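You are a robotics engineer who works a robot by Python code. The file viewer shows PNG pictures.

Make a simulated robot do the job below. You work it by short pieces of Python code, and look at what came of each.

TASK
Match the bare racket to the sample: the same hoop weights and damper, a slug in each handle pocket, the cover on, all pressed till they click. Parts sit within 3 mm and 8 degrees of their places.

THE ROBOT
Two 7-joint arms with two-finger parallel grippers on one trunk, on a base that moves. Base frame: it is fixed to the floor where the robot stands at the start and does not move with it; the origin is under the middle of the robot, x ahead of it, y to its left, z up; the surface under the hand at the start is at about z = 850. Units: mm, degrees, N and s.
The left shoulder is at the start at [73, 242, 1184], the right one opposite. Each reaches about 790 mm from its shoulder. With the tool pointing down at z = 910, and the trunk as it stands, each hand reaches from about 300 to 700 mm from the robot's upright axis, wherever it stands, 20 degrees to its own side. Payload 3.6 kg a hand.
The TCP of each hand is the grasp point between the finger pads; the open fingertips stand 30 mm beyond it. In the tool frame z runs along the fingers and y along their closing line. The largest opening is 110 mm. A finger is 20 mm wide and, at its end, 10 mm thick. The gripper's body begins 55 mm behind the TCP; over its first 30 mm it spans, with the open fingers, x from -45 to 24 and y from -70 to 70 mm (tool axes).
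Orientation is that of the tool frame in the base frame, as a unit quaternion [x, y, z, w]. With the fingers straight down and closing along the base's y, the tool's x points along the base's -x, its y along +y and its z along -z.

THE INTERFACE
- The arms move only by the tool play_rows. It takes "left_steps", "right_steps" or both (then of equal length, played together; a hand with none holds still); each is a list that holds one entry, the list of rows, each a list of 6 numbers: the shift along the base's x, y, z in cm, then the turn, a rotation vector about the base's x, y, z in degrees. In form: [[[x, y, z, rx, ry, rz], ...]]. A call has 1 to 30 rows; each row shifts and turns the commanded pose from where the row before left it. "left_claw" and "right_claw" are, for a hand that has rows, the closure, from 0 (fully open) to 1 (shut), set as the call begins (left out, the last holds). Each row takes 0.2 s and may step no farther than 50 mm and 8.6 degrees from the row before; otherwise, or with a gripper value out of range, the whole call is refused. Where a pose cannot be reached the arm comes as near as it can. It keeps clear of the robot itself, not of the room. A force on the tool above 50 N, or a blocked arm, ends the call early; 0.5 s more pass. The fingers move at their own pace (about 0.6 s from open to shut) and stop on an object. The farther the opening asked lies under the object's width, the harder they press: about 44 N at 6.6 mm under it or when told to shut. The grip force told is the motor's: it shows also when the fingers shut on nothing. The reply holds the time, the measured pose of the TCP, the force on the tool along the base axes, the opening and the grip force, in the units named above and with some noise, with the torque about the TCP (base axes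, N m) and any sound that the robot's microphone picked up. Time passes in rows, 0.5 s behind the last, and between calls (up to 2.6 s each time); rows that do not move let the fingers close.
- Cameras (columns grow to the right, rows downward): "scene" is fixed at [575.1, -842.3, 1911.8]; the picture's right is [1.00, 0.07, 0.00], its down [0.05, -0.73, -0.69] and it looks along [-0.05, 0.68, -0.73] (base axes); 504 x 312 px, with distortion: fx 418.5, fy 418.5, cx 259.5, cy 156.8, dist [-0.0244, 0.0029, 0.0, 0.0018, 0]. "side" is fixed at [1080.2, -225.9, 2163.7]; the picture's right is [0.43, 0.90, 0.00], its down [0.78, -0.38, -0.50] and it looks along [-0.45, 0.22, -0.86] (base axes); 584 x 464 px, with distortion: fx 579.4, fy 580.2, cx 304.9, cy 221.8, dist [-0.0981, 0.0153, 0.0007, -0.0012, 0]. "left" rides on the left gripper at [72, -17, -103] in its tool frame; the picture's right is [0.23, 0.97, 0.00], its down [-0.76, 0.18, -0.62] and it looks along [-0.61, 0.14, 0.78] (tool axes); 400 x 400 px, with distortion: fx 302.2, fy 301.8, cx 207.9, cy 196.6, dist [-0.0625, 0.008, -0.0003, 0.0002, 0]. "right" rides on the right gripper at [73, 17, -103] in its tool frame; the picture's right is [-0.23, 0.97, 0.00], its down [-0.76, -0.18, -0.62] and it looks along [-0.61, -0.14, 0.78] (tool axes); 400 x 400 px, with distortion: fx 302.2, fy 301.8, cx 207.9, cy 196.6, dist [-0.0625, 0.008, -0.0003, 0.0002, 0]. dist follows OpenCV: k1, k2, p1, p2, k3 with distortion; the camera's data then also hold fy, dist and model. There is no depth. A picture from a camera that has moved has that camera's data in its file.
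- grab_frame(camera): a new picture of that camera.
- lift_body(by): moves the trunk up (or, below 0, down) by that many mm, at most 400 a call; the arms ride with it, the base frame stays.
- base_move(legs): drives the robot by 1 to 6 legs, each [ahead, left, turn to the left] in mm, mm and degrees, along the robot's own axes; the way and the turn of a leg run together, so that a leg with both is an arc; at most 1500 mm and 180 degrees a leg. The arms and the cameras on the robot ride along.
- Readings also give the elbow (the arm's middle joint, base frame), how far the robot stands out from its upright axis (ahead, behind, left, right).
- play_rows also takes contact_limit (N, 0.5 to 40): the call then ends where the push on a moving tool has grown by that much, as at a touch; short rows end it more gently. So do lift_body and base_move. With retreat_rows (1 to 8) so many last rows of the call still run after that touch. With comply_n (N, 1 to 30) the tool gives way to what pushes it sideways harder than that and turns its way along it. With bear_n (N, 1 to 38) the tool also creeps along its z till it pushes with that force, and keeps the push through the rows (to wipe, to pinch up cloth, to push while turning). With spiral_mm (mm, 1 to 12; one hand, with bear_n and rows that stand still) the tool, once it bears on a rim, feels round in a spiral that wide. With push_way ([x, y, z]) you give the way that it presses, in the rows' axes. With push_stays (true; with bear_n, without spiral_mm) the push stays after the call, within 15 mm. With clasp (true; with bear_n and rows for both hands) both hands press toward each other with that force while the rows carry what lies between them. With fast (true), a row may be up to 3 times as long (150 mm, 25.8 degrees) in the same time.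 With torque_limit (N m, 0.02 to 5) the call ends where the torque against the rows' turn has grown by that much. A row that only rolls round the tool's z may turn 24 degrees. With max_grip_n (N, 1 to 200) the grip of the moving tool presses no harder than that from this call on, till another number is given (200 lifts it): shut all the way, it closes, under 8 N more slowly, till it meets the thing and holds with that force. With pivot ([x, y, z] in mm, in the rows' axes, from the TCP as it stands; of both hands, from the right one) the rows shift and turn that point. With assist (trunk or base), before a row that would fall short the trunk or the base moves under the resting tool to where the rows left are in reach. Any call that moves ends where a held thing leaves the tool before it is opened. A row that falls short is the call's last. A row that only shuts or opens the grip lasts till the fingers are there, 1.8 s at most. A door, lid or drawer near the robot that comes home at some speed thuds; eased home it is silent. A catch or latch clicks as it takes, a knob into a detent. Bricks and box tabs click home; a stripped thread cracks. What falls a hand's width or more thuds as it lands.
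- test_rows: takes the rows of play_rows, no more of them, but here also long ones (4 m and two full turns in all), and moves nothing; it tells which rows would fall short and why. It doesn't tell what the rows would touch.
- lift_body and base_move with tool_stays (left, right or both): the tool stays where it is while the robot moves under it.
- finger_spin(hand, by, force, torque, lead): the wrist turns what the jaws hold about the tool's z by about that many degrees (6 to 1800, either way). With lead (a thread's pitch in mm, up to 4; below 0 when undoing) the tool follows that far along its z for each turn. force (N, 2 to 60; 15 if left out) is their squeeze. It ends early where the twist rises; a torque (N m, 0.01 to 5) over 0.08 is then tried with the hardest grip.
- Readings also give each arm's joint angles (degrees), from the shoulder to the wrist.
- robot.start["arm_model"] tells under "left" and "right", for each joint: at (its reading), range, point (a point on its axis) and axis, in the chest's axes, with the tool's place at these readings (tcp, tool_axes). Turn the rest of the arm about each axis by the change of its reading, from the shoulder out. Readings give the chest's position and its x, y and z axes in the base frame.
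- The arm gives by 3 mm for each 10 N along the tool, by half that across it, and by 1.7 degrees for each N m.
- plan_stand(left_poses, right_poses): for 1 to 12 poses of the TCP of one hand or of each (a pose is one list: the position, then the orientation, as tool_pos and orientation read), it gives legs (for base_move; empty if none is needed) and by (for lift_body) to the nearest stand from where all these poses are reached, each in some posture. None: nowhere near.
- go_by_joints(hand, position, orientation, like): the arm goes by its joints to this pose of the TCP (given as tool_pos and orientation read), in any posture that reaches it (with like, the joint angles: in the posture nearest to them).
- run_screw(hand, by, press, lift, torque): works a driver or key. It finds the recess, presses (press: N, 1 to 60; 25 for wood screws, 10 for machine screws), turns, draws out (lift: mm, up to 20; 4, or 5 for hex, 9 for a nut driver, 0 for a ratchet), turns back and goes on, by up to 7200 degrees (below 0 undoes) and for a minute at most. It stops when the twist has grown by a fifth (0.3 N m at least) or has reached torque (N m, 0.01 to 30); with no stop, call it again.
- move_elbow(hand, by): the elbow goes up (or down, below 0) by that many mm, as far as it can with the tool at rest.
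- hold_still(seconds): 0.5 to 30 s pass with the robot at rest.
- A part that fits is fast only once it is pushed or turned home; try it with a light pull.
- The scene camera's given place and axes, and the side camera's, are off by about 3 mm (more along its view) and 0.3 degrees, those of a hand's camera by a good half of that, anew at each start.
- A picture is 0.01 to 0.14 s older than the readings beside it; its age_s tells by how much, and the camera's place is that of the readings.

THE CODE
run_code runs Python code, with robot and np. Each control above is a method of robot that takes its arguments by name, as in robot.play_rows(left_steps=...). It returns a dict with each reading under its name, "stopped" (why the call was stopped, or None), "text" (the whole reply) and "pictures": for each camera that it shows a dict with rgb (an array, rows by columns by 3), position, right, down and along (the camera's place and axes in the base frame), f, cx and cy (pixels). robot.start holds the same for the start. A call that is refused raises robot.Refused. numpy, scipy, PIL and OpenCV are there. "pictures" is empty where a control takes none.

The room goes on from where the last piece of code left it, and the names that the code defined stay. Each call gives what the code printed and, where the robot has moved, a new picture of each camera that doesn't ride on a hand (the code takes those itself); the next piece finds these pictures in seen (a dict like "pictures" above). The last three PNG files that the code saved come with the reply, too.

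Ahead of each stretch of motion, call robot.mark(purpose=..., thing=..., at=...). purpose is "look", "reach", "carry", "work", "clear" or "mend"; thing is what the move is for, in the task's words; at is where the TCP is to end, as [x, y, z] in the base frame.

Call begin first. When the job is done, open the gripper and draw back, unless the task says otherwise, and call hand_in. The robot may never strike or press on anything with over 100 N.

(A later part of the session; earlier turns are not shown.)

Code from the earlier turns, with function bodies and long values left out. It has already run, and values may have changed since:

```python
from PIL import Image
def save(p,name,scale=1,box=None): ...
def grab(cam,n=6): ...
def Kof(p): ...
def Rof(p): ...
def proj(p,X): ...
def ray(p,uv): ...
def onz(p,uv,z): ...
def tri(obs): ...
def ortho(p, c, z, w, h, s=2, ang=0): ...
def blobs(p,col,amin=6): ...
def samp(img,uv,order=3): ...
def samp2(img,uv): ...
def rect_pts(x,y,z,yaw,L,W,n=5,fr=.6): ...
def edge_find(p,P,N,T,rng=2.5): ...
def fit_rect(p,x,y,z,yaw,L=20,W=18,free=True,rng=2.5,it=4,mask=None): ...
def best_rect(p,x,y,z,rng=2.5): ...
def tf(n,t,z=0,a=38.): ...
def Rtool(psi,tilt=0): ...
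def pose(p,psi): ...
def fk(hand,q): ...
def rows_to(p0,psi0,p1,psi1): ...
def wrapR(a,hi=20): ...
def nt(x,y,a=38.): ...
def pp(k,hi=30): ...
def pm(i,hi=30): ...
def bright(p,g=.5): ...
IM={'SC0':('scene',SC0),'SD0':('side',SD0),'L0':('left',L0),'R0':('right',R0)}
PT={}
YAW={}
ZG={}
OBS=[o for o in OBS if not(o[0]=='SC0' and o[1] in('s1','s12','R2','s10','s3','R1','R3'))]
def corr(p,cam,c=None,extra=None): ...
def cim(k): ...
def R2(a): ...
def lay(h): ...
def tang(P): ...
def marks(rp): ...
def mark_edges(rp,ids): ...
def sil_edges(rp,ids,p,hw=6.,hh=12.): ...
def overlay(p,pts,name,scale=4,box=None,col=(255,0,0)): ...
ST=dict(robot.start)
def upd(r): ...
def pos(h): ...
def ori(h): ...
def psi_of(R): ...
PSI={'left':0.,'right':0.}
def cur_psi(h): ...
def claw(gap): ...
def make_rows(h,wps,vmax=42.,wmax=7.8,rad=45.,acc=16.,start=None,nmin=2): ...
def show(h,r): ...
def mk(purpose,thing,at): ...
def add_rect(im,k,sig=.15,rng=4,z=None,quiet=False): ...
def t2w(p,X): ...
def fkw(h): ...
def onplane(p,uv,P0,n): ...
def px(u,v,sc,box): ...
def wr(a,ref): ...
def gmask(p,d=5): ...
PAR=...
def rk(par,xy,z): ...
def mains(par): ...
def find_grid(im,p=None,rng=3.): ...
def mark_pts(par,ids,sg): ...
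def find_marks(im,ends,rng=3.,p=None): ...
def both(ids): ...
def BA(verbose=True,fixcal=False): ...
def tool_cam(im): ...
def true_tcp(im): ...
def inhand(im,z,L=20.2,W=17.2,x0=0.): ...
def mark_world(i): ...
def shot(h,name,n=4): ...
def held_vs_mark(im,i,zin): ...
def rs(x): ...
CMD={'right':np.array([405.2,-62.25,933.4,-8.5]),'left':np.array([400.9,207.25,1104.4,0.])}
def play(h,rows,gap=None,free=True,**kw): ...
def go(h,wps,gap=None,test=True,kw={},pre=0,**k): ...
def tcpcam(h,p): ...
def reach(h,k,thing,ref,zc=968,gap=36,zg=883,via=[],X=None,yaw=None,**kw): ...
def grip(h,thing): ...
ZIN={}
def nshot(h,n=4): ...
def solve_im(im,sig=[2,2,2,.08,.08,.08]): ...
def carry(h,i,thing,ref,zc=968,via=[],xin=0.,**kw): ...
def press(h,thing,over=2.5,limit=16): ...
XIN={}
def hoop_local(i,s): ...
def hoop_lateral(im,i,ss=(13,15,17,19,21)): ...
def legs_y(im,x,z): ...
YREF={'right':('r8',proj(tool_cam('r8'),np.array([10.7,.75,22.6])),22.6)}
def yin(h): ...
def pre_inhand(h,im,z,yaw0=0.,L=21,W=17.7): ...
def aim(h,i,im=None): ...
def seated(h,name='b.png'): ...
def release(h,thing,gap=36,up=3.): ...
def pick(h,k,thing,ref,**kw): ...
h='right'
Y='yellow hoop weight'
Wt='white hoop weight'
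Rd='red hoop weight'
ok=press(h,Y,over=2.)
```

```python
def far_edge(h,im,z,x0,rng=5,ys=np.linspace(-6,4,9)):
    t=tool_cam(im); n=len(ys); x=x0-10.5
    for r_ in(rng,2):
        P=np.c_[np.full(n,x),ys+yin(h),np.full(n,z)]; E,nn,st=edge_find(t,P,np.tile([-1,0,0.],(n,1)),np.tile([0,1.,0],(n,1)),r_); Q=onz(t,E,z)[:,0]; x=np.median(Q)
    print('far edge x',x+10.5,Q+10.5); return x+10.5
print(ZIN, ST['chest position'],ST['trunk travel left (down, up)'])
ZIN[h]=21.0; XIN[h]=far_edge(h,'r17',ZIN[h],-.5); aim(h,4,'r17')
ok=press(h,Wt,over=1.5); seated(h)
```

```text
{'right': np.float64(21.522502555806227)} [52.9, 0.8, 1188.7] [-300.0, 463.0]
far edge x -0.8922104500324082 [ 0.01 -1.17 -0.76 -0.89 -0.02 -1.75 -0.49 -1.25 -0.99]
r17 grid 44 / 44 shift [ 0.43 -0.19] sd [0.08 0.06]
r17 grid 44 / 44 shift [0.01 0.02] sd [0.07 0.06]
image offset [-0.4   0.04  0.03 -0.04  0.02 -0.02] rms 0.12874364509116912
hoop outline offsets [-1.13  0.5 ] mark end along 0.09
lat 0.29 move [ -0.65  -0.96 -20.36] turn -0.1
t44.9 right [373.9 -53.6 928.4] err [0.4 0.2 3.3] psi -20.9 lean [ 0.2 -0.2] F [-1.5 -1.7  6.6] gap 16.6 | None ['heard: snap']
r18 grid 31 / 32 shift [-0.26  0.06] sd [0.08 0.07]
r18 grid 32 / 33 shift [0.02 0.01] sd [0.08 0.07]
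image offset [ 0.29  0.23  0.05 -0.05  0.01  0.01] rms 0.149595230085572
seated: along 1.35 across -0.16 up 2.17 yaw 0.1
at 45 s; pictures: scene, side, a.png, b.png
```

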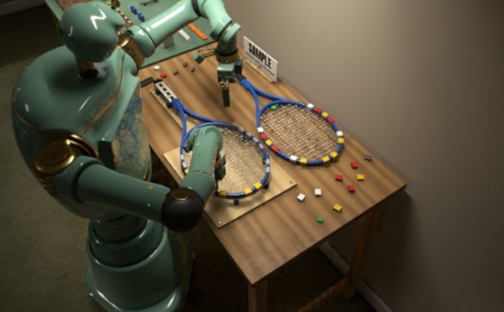

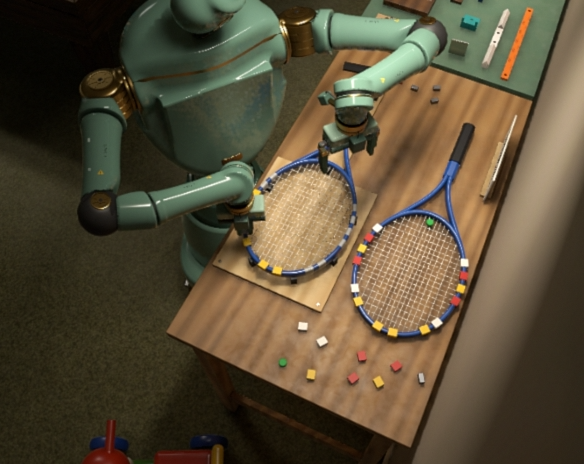

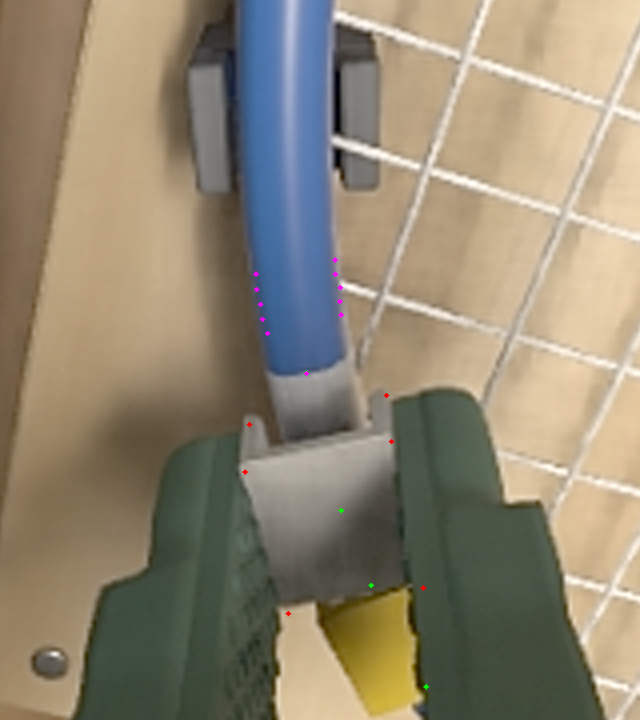

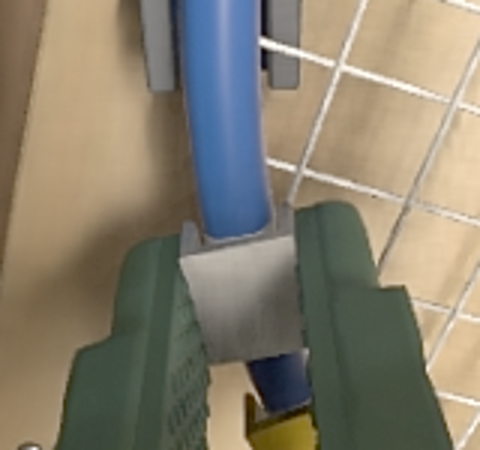

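```python
release(h,Wt)
SC1=grab('scene',16); SC1['h']='scene'; IM['SC1']=('scene',SC1); sc=cim('SC1')
Image.fromarray(ortho(sc,(50,590),861,200,200,5)).save('a.png')
for nm,uv in[('W4',(156.4,67.5)),('R4',(163.2,74.6))]:
    X=onz(sc,uv,860.6); print(nm,X)
    for a in(0,30,60,90,120,150):
        v,e,E=fit_rect(sc,X[0],X[1],860.6,a,21.5,18.2,False,1.5); print(v[:3],round(e,2),round(float(E[2].mean())))
```

```text
t45.4 right [373.4 -53.4 928.6] err [-0.1  0.4  0.5] psi -20.9 lean [ 0.2 -0. ] F [1.1 0.5 0.2] gap 35.9 | None []
W4 [ 22.12 633.3  860.6 ]
[ 20.81 637.96  40.34] 0.1 143
[ 20.7  638.07  44.98] 0.11 143
[ 20.51 638.06  52.28] 0.15 141
[ 21.07 637.65  75.24] 0.17 131
[ 20.5  637.93 135.75] 0.26 145
[ 20.2  637.94 139.33] 0.26 145
R4 [ 63.56 584.34 860.6 ]
[ 63.11 585.95 -22.14] 0.69 46
[ 59.56 583.68  42.32] 0.35 53
[ 61.76 586.69  60.91] 0.44 51
[ 61.79 586.55  64.11] 0.44 50
[ 59.12 584.12 136.79] 0.59 53
[ 61.52 586.88 140.64] 0.4 50
at 45 s; pictures: scene, side, a.png
```

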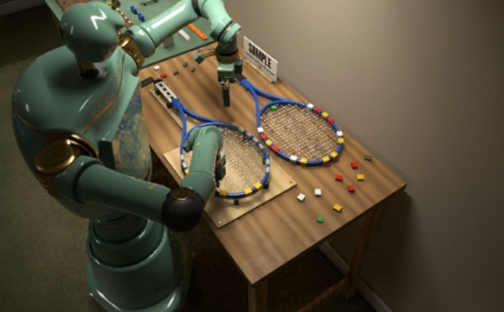

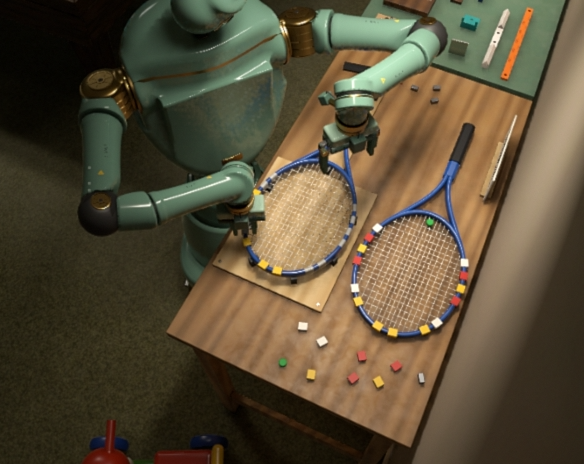

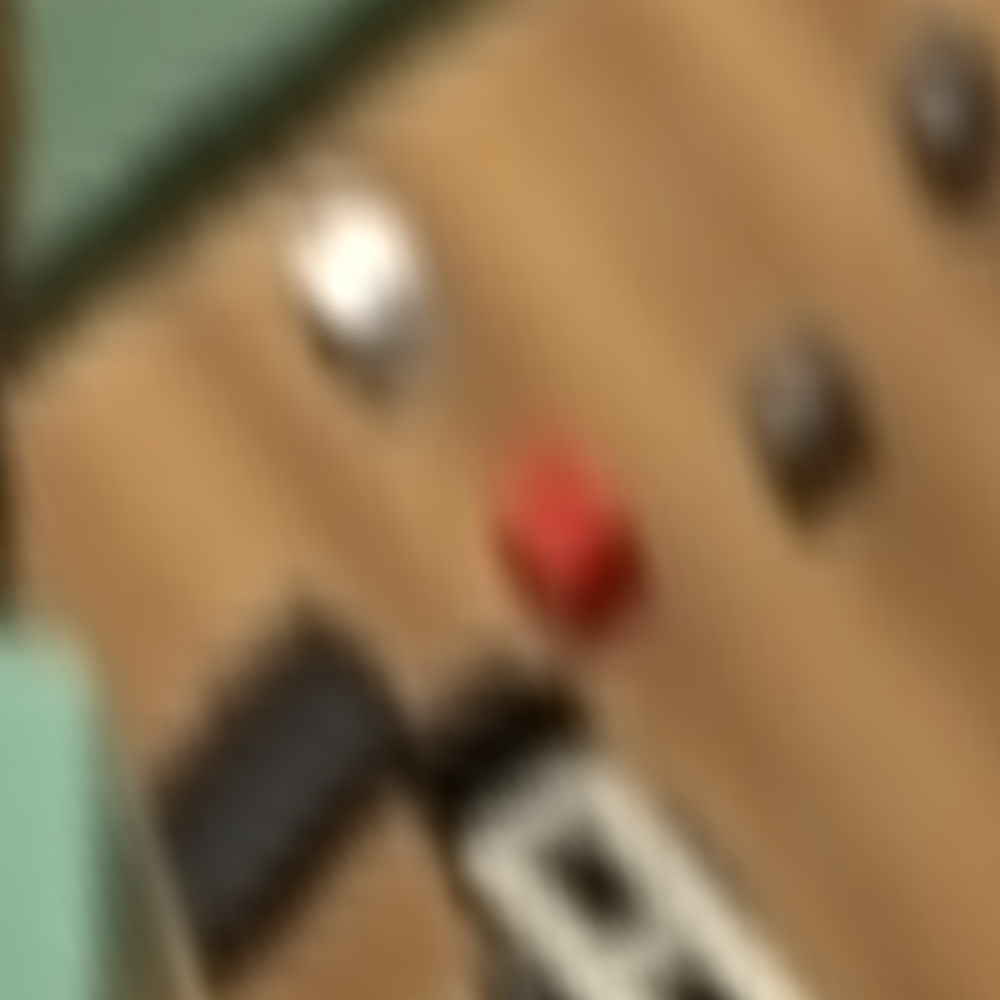

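```python
def go2(wl,wrr,gl=None,gr=None,**k):
    a=make_rows('left',wl,start=CMD['left'],**k); b=make_rows('right',wrr,start=CMD['right'],**k); n=max(len(a),len(b))
    a+=[[0.]*6]*(n-len(a)); b+=[[0.]*6]*(n-len(b))
    t=robot.test_rows(left_steps=[a],right_steps=[b])['text']
    if 'fall short' in t: raise Exception(t)
    kw={}
    if gl is not None: kw['left_claw']=claw(gl)
    if gr is not None: kw['right_claw']=claw(gr)
    r=upd(robot.play_rows(left_steps=[a],right_steps=[b],**kw))
    for h,rows in(('left',a),('right',b)):
        s=np.sum(rows,0); CMD[h]=CMD[h]+np.r_[s[:3]*10,s[5]]; PSI[h]=CMD[h][3]; e=pos(h)-CMD[h][:3]; CMD[h][:3]+=.2*e
        print(h,pos(h),'err',e,'psi %.1f'%cur_psi(h),r[h+'_contact_force'],r[h+'_elbow'])
    print(r['time'],r['stopped']); return r
mk('reach',Rd,[61,586,883]); c=CMD['right']
r=go2([[290,480,1040,25],[61,586,990,45],[61,586,965,45]],[[c[0],c[1],985,c[3]],[350,-290,1010,-40]],gl=36,rad=90)
h='left'; im=nshot(h,6); print(im); save(bright(IM[im][1],.7),'a.png',2.5)
```

```text
Traceback (most recent call last):
  File "code42", line 16, in <module>
    r=go2([[290,480,1040,25],[61,586,990,45],[61,586,965,45]],[[c[0],c[1],985,c[3]],[350,-290,1010,-40]],gl=36,rad=90)
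  File "code42", line 6, in go2
    if 'fall short' in t: raise Exception(t)
                          ^^^^^^^^^^^^^^^^^^
Exception: left hand would fall short: row 14 (row 14: joint 2 at its end (1 is at the shoulder); short by 4.0 mm and 0.0 degrees; another posture of the arm reaches the last pose; with assist the robot looks for a place from which the rows are in reach)
at 45 s; pictures: scene, side
```

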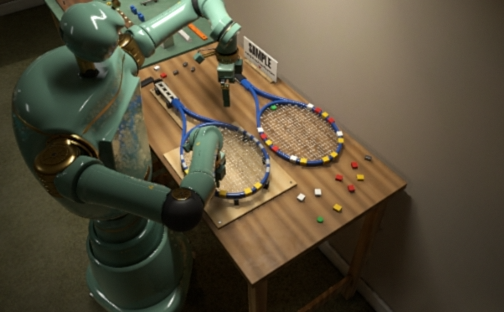

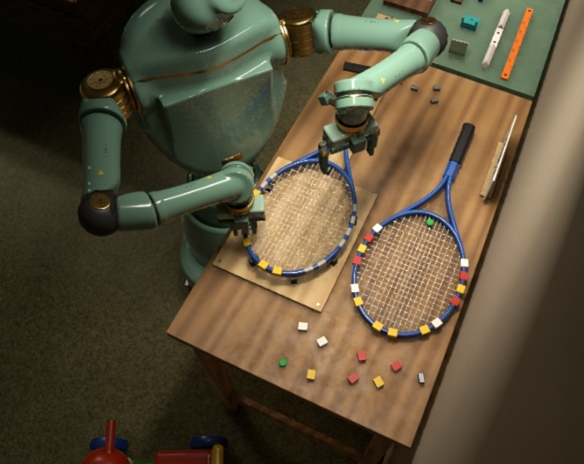

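```python
def tl(h,wps,start=None):
    W=np.array([CMD[h] if start is None else start]+wps,float); d=np.diff(W,axis=0); rows=np.c_[d[:,:3]/10,np.zeros((len(d),2)),d[:,3]].tolist()
    return robot.test_rows(**{h+'_steps':[rows]})['text'][:230]
for via,zh in[([290,480,1000,25],950),([250,500,970,25],950),([300,520,970,25],940),([250,560,970,25],930),([250,500,1000,20],965)]:
    for a in(45,135,-45):
        v=list(via); v[3]=a*.6
        print(via,zh,a,tl('left',[v,[61,586,zh,a],[61,586,883,a],[61,586,960,a],[250,450,968,a/2-20],[311,100,968,-40],[311,-13,968,-43]])[:150])
```

```text
[290, 480, 1000, 25] 950 45 left hand would fall short: row 6, 7 (row 6: joint 4 at its end (1 is at the shoulder); short by 297.0 mm and 36.0 degrees; the last pose is in reach 
[290, 480, 1000, 25] 950 135 left hand would fall short: row 6, 7 (row 6: joint 4 at its end (1 is at the shoulder); short by 291.0 mm and 72.0 degrees; the last pose is in reach 
[290, 480, 1000, 25] 950 -45 left hand would fall short: row 6, 7 (row 6: joint 4 at its end (1 is at the shoulder); short by 297.0 mm and 2.0 degrees; the last pose is in reach w
[250, 500, 970, 25] 950 45 left hand would fall short: row 6, 7 (row 6: joint 4 at its end (1 is at the shoulder); short by 297.0 mm and 36.0 degrees; the last pose is in reach 
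[250, 500, 970, 25] 950 135 left hand would fall short: row 6, 7 (row 6: joint 4 at its end (1 is at the shoulder); short by 291.0 mm and 72.0 degrees; the last pose is in reach 
[250, 500, 970, 25] 950 -45 left hand would fall short: row 6, 7 (row 6: joint 4 at its end (1 is at the shoulder); short by 297.0 mm and 2.0 degrees; the last pose is in reach w
[300, 520, 970, 25] 940 45 left hand would fall short: row 6, 7 (row 6: joint 4 at its end (1 is at the shoulder); short by 297.0 mm and 36.0 degrees; the last pose is in reach 
[300, 520, 970, 25] 940 135 left hand would fall short: row 6, 7 (row 6: joint 4 at its end (1 is at the shoulder); short by 291.0 mm and 72.0 degrees; the last pose is in reach 
[300, 520, 970, 25] 940 -45 left hand would fall short: row 6, 7 (row 6: joint 4 at its end (1 is at the shoulder); short by 297.0 mm and 2.0 degrees; the last pose is in reach w
[250, 560, 970, 25] 930 45 left hand would fall short: row 6, 7 (row 6: joint 4 at its end (1 is at the shoulder); short by 299.0 mm and 36.0 degrees; the last pose is in reach 
[250, 560, 970, 25] 930 135 left hand would fall short: row 6, 7 (row 6: joint 4 at its end (1 is at the shoulder); short by 297.0 mm and 73.0 degrees; the last pose is in reach 
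[250, 560, 970, 25] 930 -45 left hand would fall short: row 6, 7 (row 6: joint 4 at its end (1 is at the shoulder); short by 298.0 mm and 2.0 degrees; the last pose is in reach w
[250, 500, 1000, 20] 965 45 left hand would fall short: row 6, 7 (row 6: joint 4 at its end (1 is at the shoulder); short by 299.0 mm and 36.0 degrees; the last pose is in reach 
[250, 500, 1000, 20] 965 135 left hand would fall short: row 6, 7 (row 6: joint 4 at its end (1 is at the shoulder); short by 291.0 mm and 72.0 degrees; the last pose is in reach 
[250, 500, 1000, 20] 965 -45 left hand would fall short: row 6, 7 (row 6: joint 4 at its end (1 is at the shoulder); short by 298.0 mm and 2.0 degrees; the last pose is in reach w
at 45 s; pictures: scene, side
```

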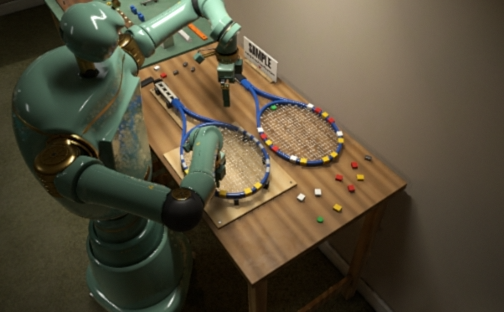

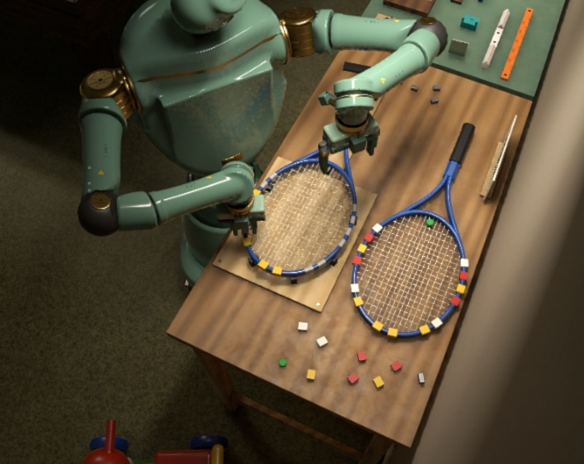

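```python
for a in(45,135,-45):
  for X in([61,586],[21,638]):
    print(a,X,tl('left',[[330,450,990,a*.5],[200,570,965,a*.9],[*X,950,a],[*X,883,a],[*X,960,a],[250,550,968,a*.7-10],[380,350,968,a*.4-25],[380,200,968,-40],[252,77,968,-71],[252,77,930,-71]])[:200])
for w in ([[330,470,990,22],[170,580,965,40],[61,586,950,45]],[[330,500,980,25],[61,586,955,45]]):
    a=make_rows('left',w,start=CMD['left'],rad=90); print(len(a),robot.test_rows(left_steps=[a])['text'])
```

```text
45 [61, 586] left hand would fall short: row 9, 10 (row 9: the arm would meet the robot's body; short by 8.0 mm and 1.0 degrees; another posture of the arm reaches the last pose; with assist the robot looks for a 
45 [21, 638] left hand would fall short: row 9 (row 9: the arm would meet the robot's body; short by 8.0 mm and 1.0 degrees; another posture of the arm reaches the last pose; with assist the robot looks for a plac
135 [61, 586] left hand would fall short: row 9, 10 (row 9: the arm would meet the robot's body; short by 8.0 mm and 1.0 degrees; another posture of the arm reaches the last pose; with assist the robot looks for a 
135 [21, 638] left hand would fall short: row 9 (row 9: the arm would meet the robot's body; short by 10.0 mm and 2.0 degrees; another posture of the arm reaches the last pose; with assist the robot looks for a pla
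-45 [61, 586] left hand would fall short: row 9 (row 9: the arm would meet the robot's body; short by 10.0 mm and 2.0 degrees; another posture of the arm reaches the last pose; with assist the robot looks for a pla
-45 [21, 638] left hand would fall short: row 9 (row 9: the arm would meet the robot's body; short by 10.0 mm and 2.0 degrees; another posture of the arm reaches the last pose; with assist the robot looks for a pla
17 every row is in reach
17 every row is in reach
at 45 s; pictures: scene, side
```

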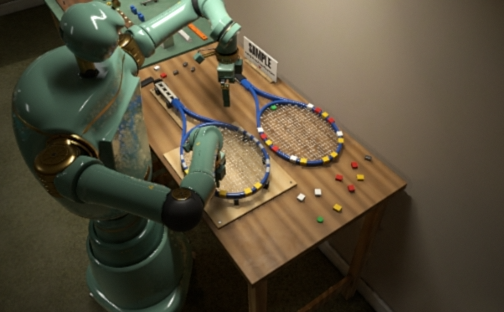

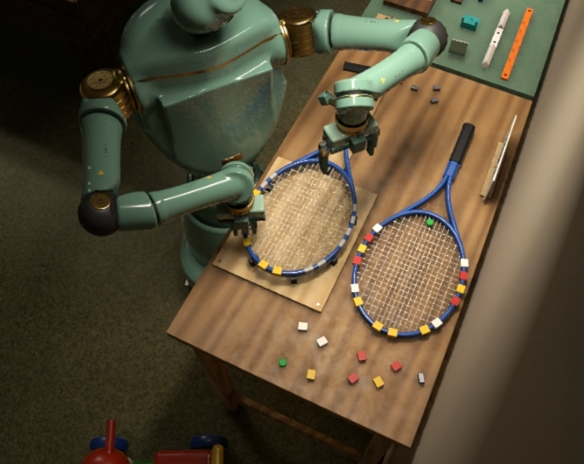

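```python
mk('reach',Rd,[61,586,883]); c=CMD['right']
r=go2([[330,500,985,25],[61,586,955,45]],[[c[0],c[1],985,c[3]],[350,-290,1010,-40]],gl=36,rad=90)
h='left'; im=nshot(h,6); print(im); save(bright(IM[im][1],.7),'a.png',2.5)
```

```text
left [ 62.9 586.8 954.2] err [ 1.9  0.8 -0.8] psi 44.8 [-0.3, -0.2, 0.0] [-158.8, 438.1, 1253.2]
right [ 348.3 -288.6 1010.2] err [-1.7  1.4  0.2] psi -40.0 [-1.0, 0.6, 0.7] [191.1, -529.0, 1216.6]
49.4 None
l19
at 49 s; pictures: scene, side, a.png
```

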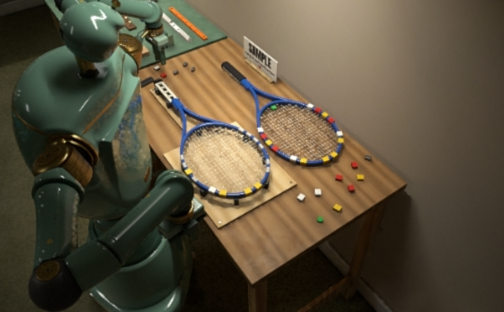

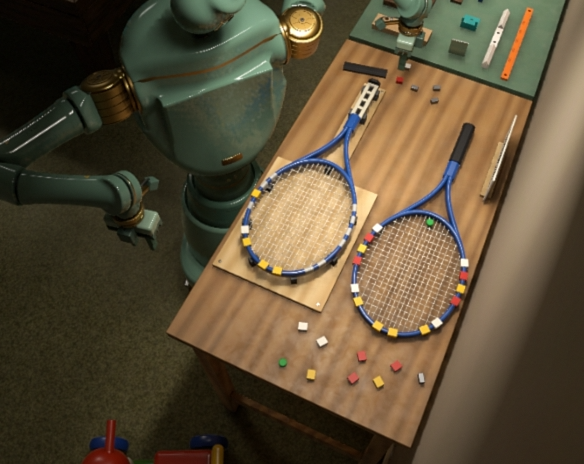

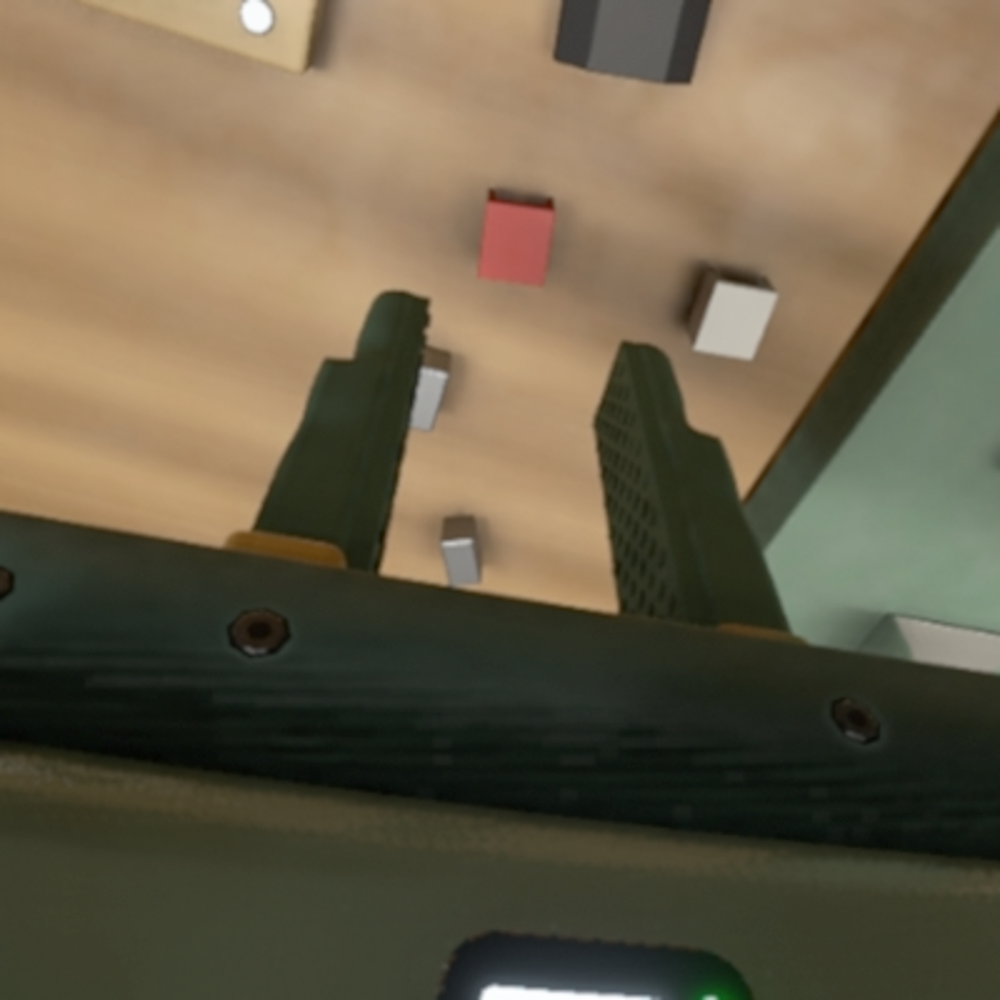

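```python
SD1=grab('side',12); SD1['h']='side'; IM['SD1']=('side',SD1); SC2=grab('scene',12); SC2['h']='scene'; IM['SC2']=('scene',SC2)
p=cim('l19')
for k,uv in(('R4',(206,96)),('W4',(294,127))):
    X=onz(p,uv,PAR['zt'][0]); v,e,E=fit_rect(p,X[0],X[1],X[2],50,21,17.7,True,5); print(k,v,e); PT[k]=np.r_[v[:2],X[2]]; YAW[k]=v[2]; ZG[k]='zt'
    OBS.append(('l19',k,proj(p,PT[k]),.25))
add_rect('SD1','R4',rng=2)
q=cim('SD1'); Image.fromarray(ortho(q,tf(400,350,a=39.2),905,420,340,3.5,39.2)).save('a.png')
Image.fromarray(ortho(p,(70,600),860,260,220,4,39.2)).save('b.png')
print(nt(*PT['W4'][:2],39.2), [nt(*onz(p,uv,849)[:2],39.2) for uv in[(399,45),(298,198)]], [nt(*onz(p,uv,880)[:2],39.2) for uv in[(399,91),(307,217)]])
```

```text
R4 [ 62.53 586.47  50.07  21.01  17.57] 0.16785840925833903
W4 [ 21.3  638.02  47.88  21.47  18.12] 0.07581505471951817
SD1 R4 [ 62.19 587.61  53.05  20.2   19.16] 0.11 was [ 62.53 586.47] 50.1
[419.75 480.96] [array([347.85, 522.81]), array([482.48, 522.83])] [array([369.26, 520.91]), array([477.62, 520.2 ])]
at 49 s; pictures: a.png, b.png
```

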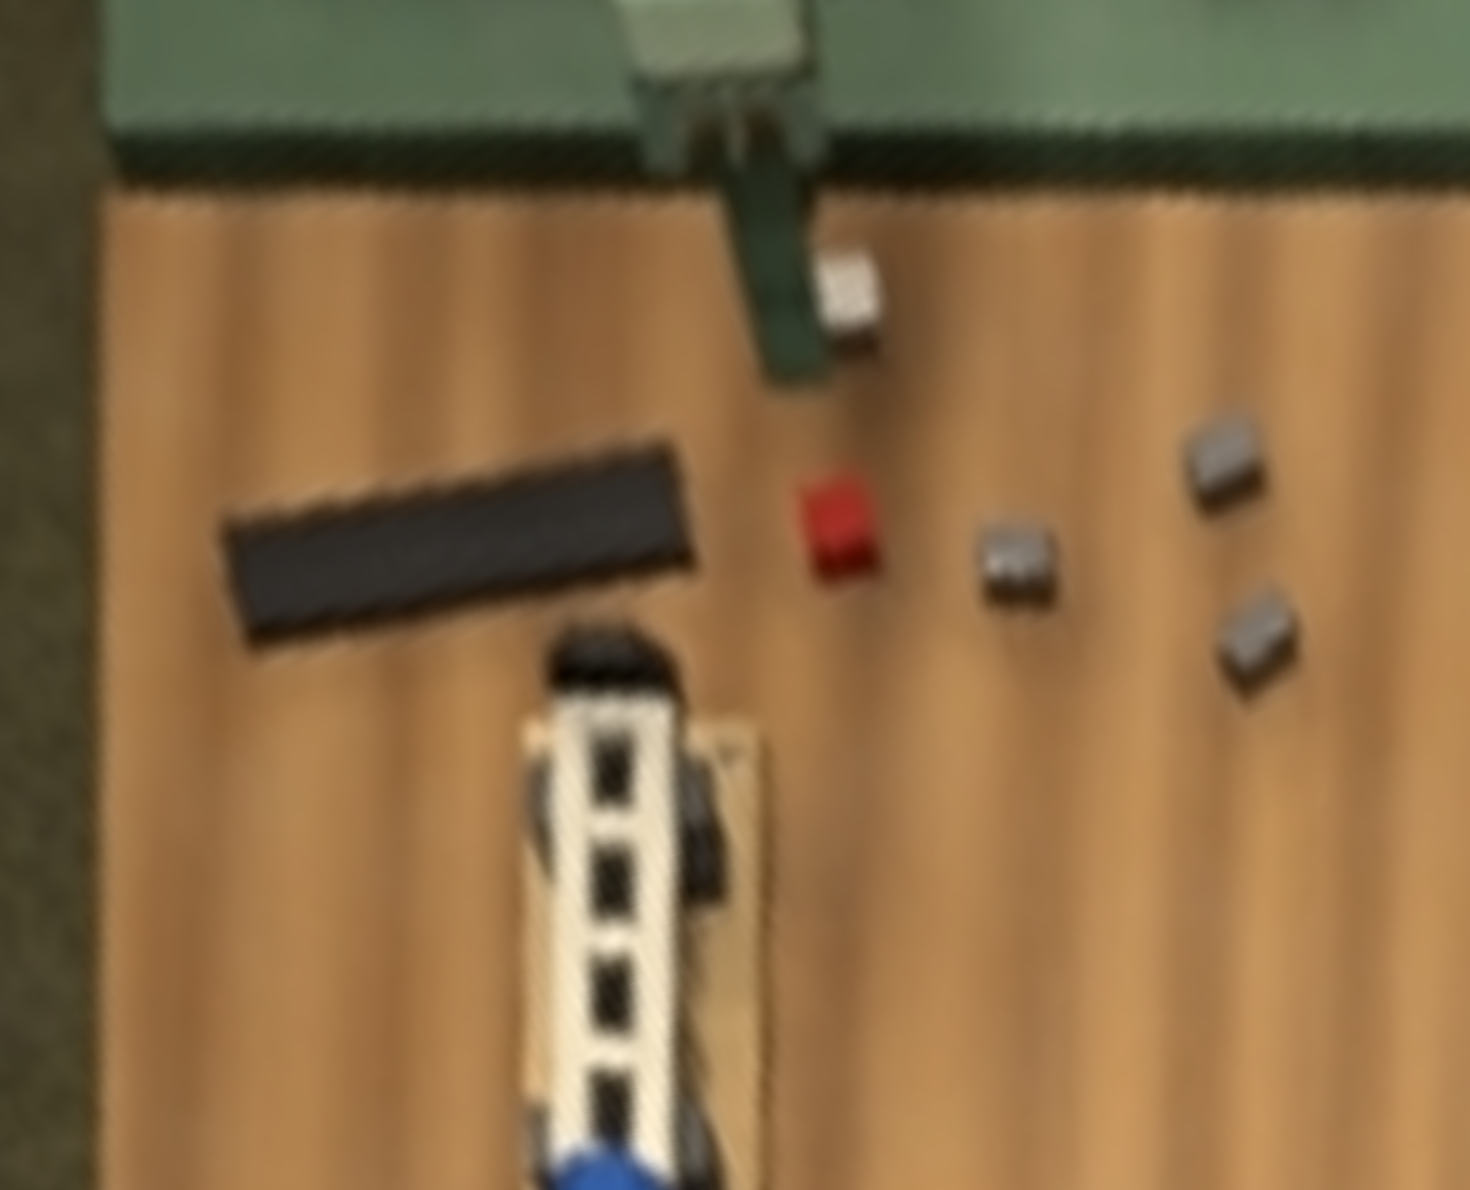

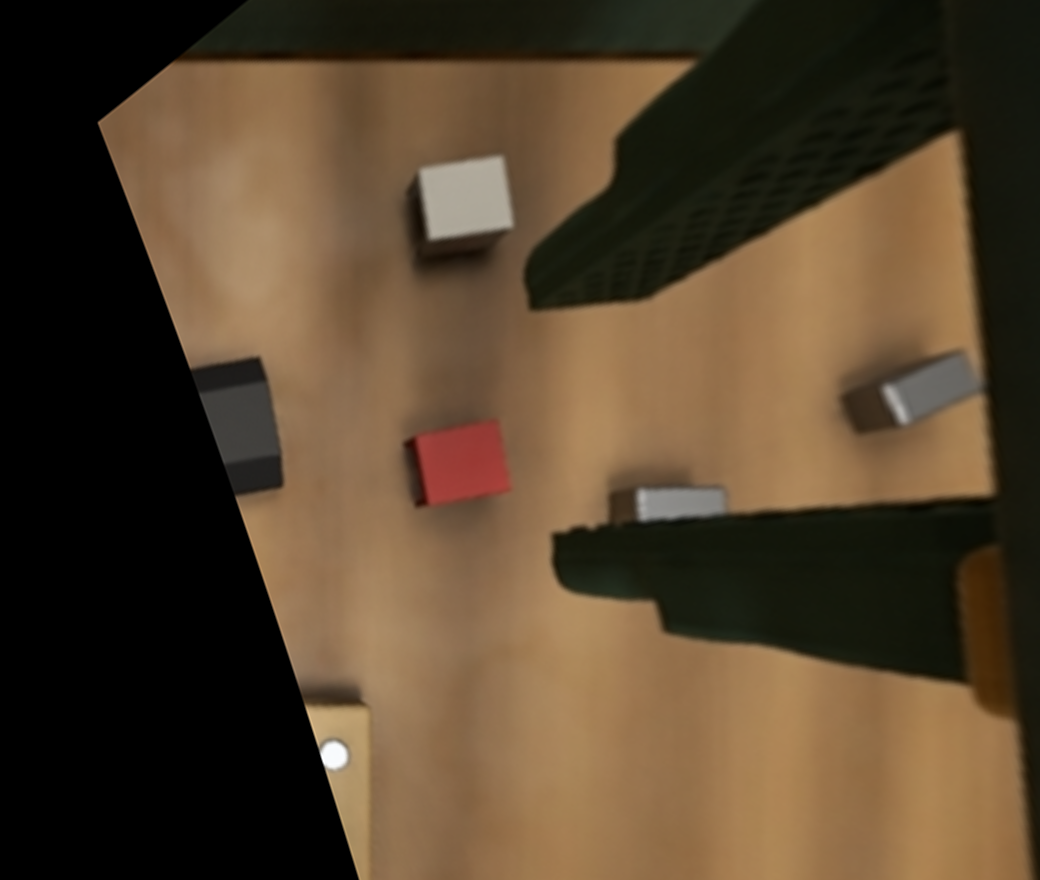

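```python
h='left'; X=PT['R4']; mk('reach',Rd,[X[0],X[1],883])
go(h,[[X[0],X[1],915,50.3],[X[0],X[1],883,50.3]],acc=12)
im=nshot(h); v,e=pre_inhand(h,im,CMD[h][2]-PAR['zt'][0]); save(bright(IM[im][1],.6),'c.png',4,(130,90,290,220))
assert abs(v[0])<4 and abs(v[1])<5 and abs(v[2])<10
grip(h,Rd); im=nshot(h); print(im); save(bright(IM[im][1],.6),'a.png',7,(140,100,280,220))
```

```text
t50.7 left [ 61.1 587.3 883.4] err [-1.4  0.8  0.4] psi 50.2 lean [-0.3  0. ] F [ 0.  -1.3  0.5] gap 35.6 | None []
before grip: x -0.20 y -0.05 yaw 0.5 L 22.32 W 18.71 rms 0.44
t51.3 left [ 61.3 587.3 883.1] err [-0.9  0.7  0. ] psi 50.2 lean [-0.2  0.1] F [-0.2  0.1 -0.2] gap 17.0 | None []
l21
at 51 s; pictures: scene, side, c.png, a.png
```

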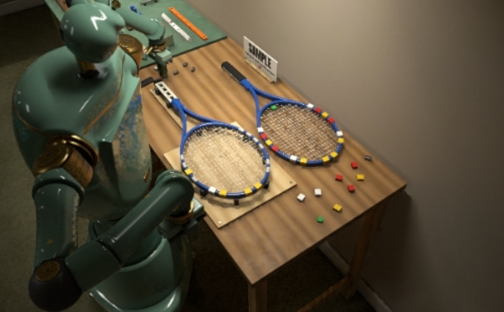

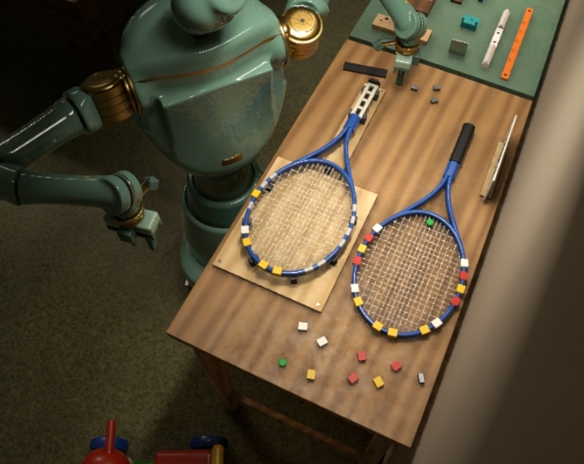

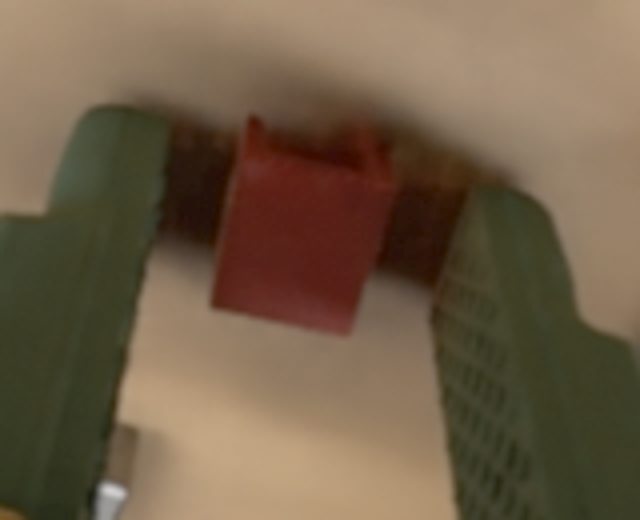

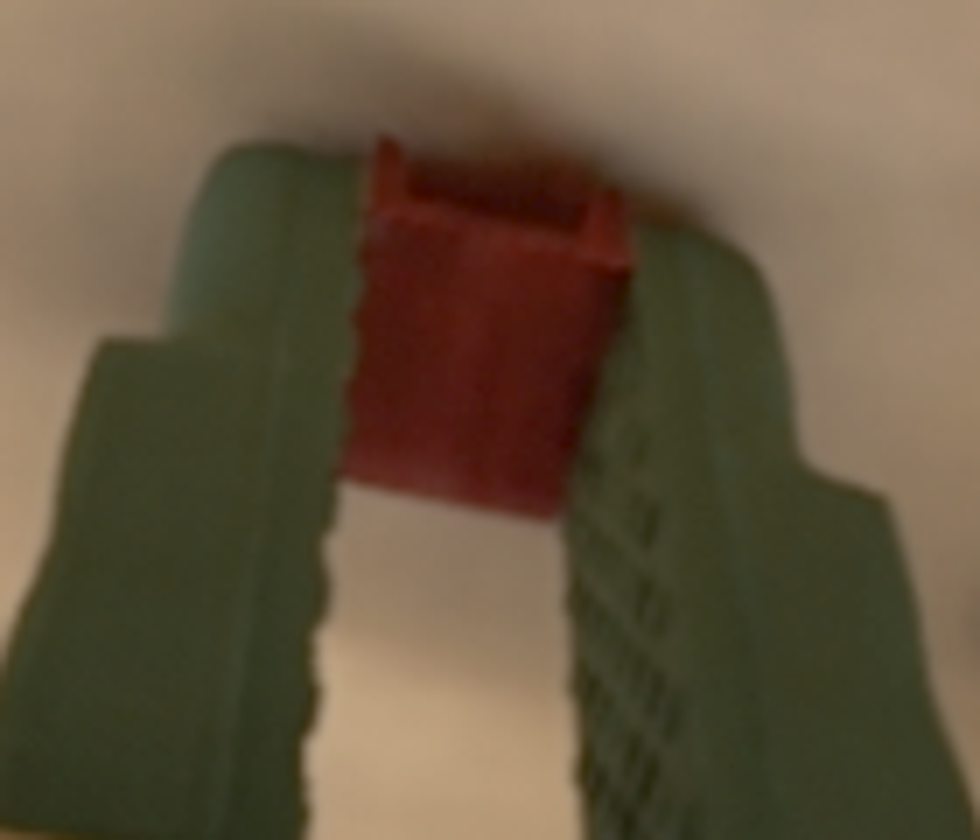

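```python
t=tool_cam('l21'); z=ZIN[h]; Q=onz(t,np.array([px(u,v,7,(140,100)) for u,v in[(367,215),(633,269),(557,521)]]),z); print(Q,z)
yc=(Q[:2,1].mean()*2+Q[2,1]-8.85)/3; print(yc); YREF['left']=('l21',proj(t,np.array([10.5,yc,z])),z)
XIN[h]=far_edge(h,'l21',z,0,3,np.linspace(-5,6,9))
carry(h,3,Rd,-43,via=[[290,540,968,22],[390,330,968,-10],[370,110,968,-35]])
```

```text
[[  9.79  -7.67  22.52]
 [ 10.04  10.11  22.52]
 [-10.5   10.33  22.52]] 22.522502555806227
1.3050534873668145
far edge x -0.4301683858825669 [-0.43 -0.42 -0.44 -0.47 -0.41 -0.41 -0.44 -0.43 -0.44]
t56.6 left [309.2 -12.3 945.5] err [-1.6 -0.1 -2.3] psi -42.8 lean [-0.1 -0.1] F [ 0.3 -0.3 -0.1] gap 17.0 | None []
l22 grid 54 / 54 shift [ 0.5  -0.66] sd [0.14 0.09]
l22 grid 53 / 53 shift [ 0.02 -0.  ] sd [0.13 0.08]
image offset [-0.75  0.37  0.21 -0.08  0.04  0.02] rms 0.1565061807405401
hoop outline offsets [-0.41 -0.53] mark end along 0.20
lat -0.47 move [  0.61  -0.09 -16.22] turn 0.2
at 57 s; pictures: scene, side, a.png
```

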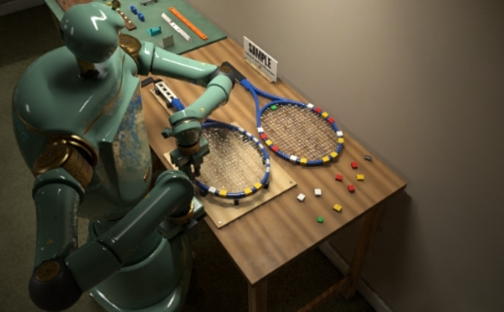

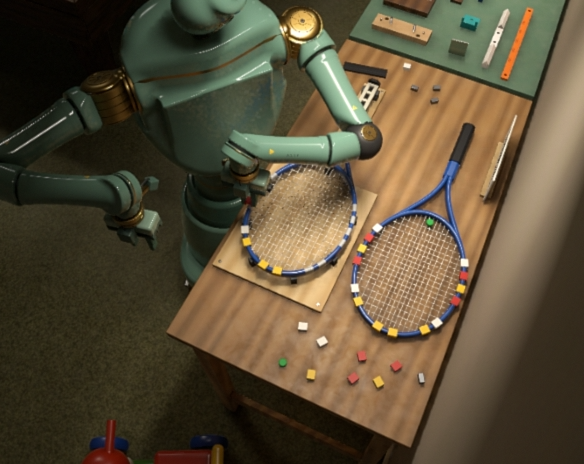

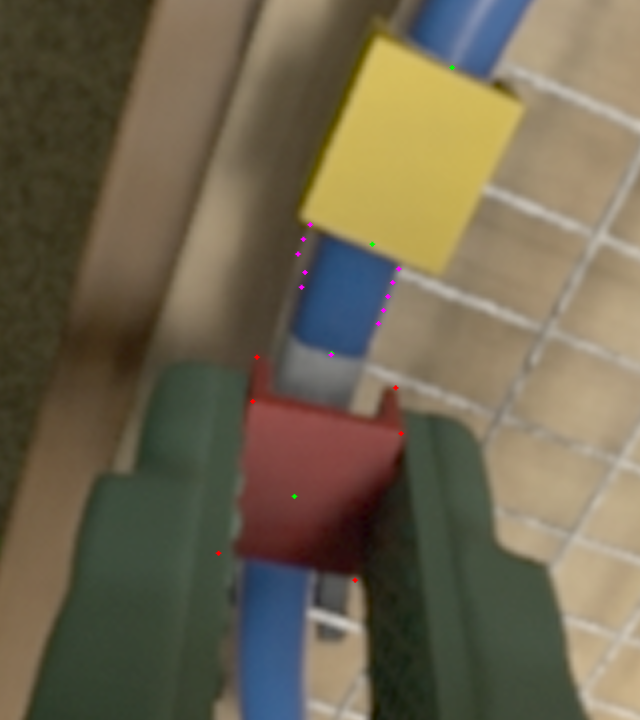

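```python
def placed(im,i,up=2.5,rng=4):
    Mw,a=mark_world(i); v,e,E=fit_rect(cim(im),Mw[0],Mw[1],Mw[2]+up,a,21,17.8,True,rng); d=R2(a).T@(v[:2]-Mw[:2])
    print(im,'mark',i,'along %.2f across %.2f yaw %.1f L %.2f W %.2f rms %.2f'%(d[0],d[1],v[2]-a,v[3],v[4],e))
placed('l22',2); placed('r14',7); placed('r15',7)
ok=press(h,Rd,over=1.8); seated(h); print(ST['left_elbow'])
if ok:
    release(h,Rd,gap=31)
    reach(h,'W4',Wt,48,gap=31,via=[[370,110,968,-35],[390,330,968,-10],[290,560,968,22]],zg=905)
    im=nshot(h); X=PT['W4']; v,e,E=fit_rect(cim(im),X[0],X[1],X[2],48,21,17.7,True,5); T,R=true_tcp(im); print(v,e,T,CMD[h]); save(bright(IM[im][1],.7),'a.png',2)
```

```text
l22 mark 2 along -0.16 across -0.37 yaw -0.2 L 21.31 W 18.00 rms 0.30
r14 mark 7 along -0.30 across 0.86 yaw 0.6 L 20.91 W 17.81 rms 0.11
r15 mark 7 along -0.28 across 0.89 yaw 0.4 L 20.97 W 17.83 rms 0.37
t58.1 left [311.5 -13.9 930.6] err [ 0.4 -1.6  1.3] psi -42.3 lean [-0.1  0. ] F [-1.   0.2  0.4] gap 17.0 | None ['heard: snap']
l23 grid 43 / 43 shift [ 1.81 -1.36] sd [0.41 0.19]
l23 grid 42 / 42 shift [ 0.   -0.01] sd [0.14 0.07]
image offset [-1.14  0.54 -1.05 -0.05  0.05 -0.16] rms 0.17476486869877003
seated: along 1.21 across -0.15 up 2.16 yaw 0.2
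[363.2, 266.8, 1070.6]
t58.6 left [311.9 -14.9 932.6] err [ 0.8 -2.6  0.3] psi -42.3 lean [0.  0.1] F [ 0.1 -0.9  0.4] gap 30.7 | None []
t64.1 left [ 21.  635.5 905.5] err [-0.3 -2.5  0.5] psi 47.6 lean [-0.3  0. ] F [ 1.3 -0.5  0.4] gap 30.7 | None []
[ 20.02 637.16  45.73  21.7   18.81] 0.4100559934296472 [ 20.58 635.48 905.65] [ 21.24 637.51 905.1   47.88]
at 64 s; pictures: scene, side, b.png, a.png
```

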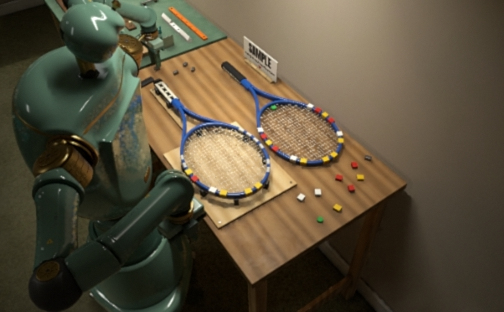

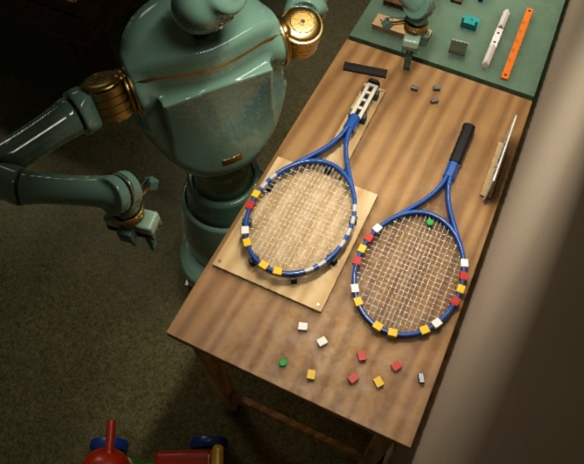

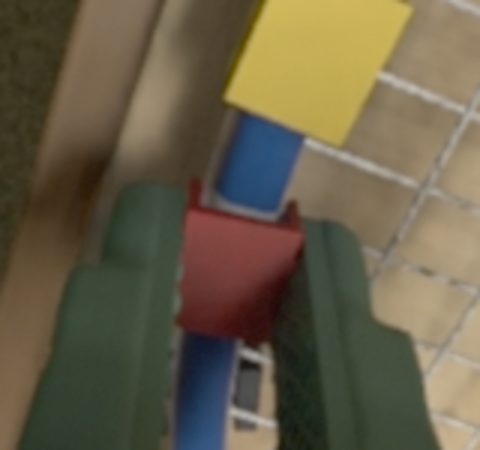

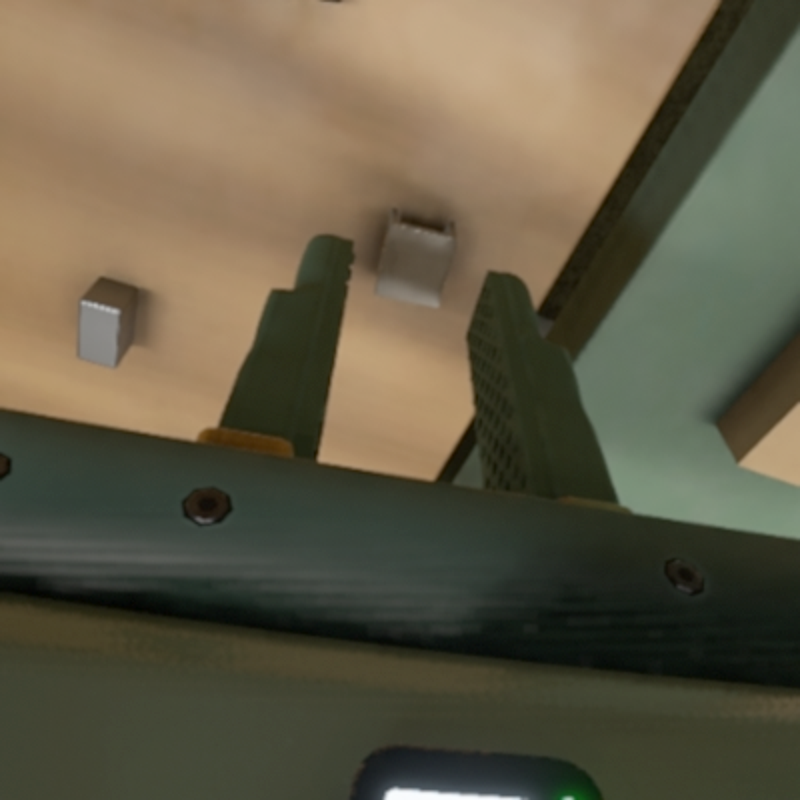

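```python
c=CMD[h]; go(h,[[c[0]-.3,c[1]+.8,883,47.6]],acc=10)
grip(h,Wt); im=nshot(h); XIN[h]=far_edge(h,im,ZIN[h],0,4,np.linspace(-5,6,9)); save(bright(IM[im][1],.6),'c.png',3,(140,100,280,220))
carry(h,13,Wt,-30,via=[[290,540,968,15]])
```

```text
t65.1 left [ 21.8 636.1 882.9] err [ 0.9 -2.2 -0.1] psi 47.6 lean [-0.2  0.2] F [-0.6  0.9 -0.1] gap 30.7 | None []
t65.6 left [ 20.7 637.1 882.3] err [-0.4 -0.8 -0.7] psi 47.6 lean [-0.2  0.2] F [ 0.8 -0.2  0.4] gap 17.0 | None []
far edge x -0.5089719173760443 [-0.51 -0.65 -0.51 -0.62 -0.66 -0.52 -0.47 -0.36 -0.44]
t70.2 left [435.1 225.7 948.4] err [1.8 0.2 0.7] psi -29.7 lean [-0.3 -0.1] F [ 0.1 -0.3  0.1] gap 17.0 | None []
l26 grid 48 / 48 shift [-0.67 -1.93] sd [0.21 0.24]
l26 grid 45 / 45 shift [-0.02  0.02] sd [0.1  0.05]
image offset [-0.59  1.28 -0.82  0.03  0.02  0.1 ] rms 0.1427023767711165
hoop outline offsets [-0.85 -0.11] mark end along -0.29
lat -0.11 move [ -1.9   -1.74 -18.11] turn -0.2
at 70 s; pictures: scene, side, c.png, a.png
```

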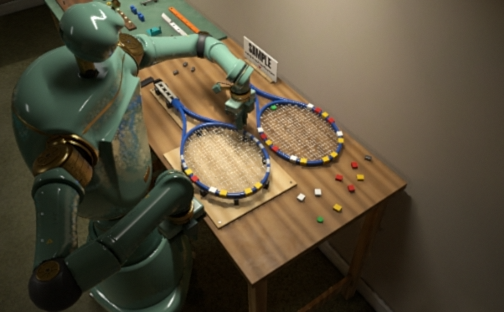

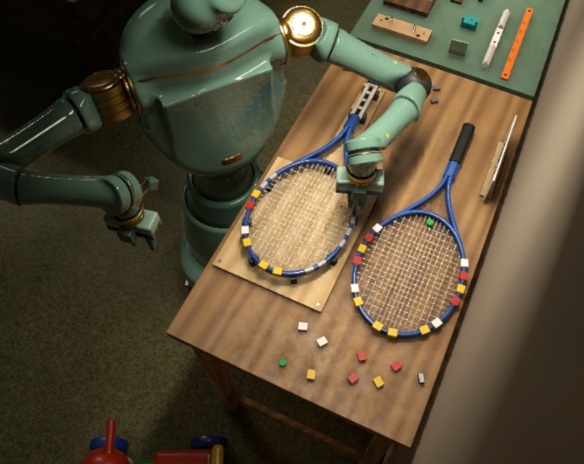

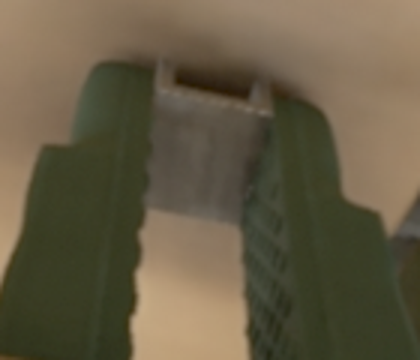

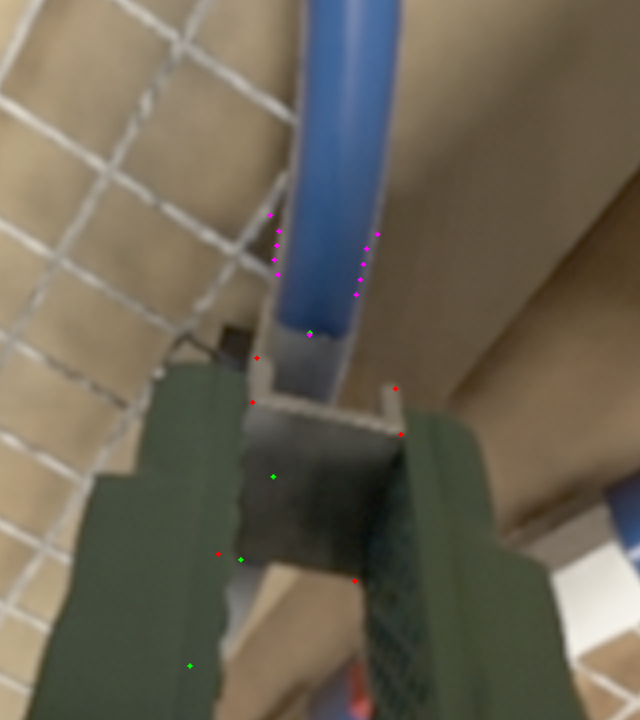

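```python
ok=press(h,Wt,over=2.2); seated(h)
if ok: release(h,Wt,gap=31)
```

```text
t71.7 left [433.4 223.4 929.6] err [ 1.6 -0.4  2.1] psi -30.0 lean [-0.3 -0.2] F [2.1 0.3 7.1] gap 17.0 | None ['heard: snap']
l27 grid 33 / 34 shift [-0.61 -1.58] sd [0.21 0.2 ]
l27 grid 32 / 32 shift [-0.01  0.01] sd [0.12 0.05]
image offset [-0.23  1.12 -0.9   0.   -0.03 -0.06] rms 0.18238812285165393
seated: along -1.01 across -0.60 up 1.41 yaw -0.2
t72.3 left [432.3 224.1 930.4] err [ 0.5  0.3 -0.1] psi -30.0 lean [-0.3 -0.2] F [0.8 0.4 0. ] gap 31.0 | None []
at 72 s; pictures: scene, side, b.png
```

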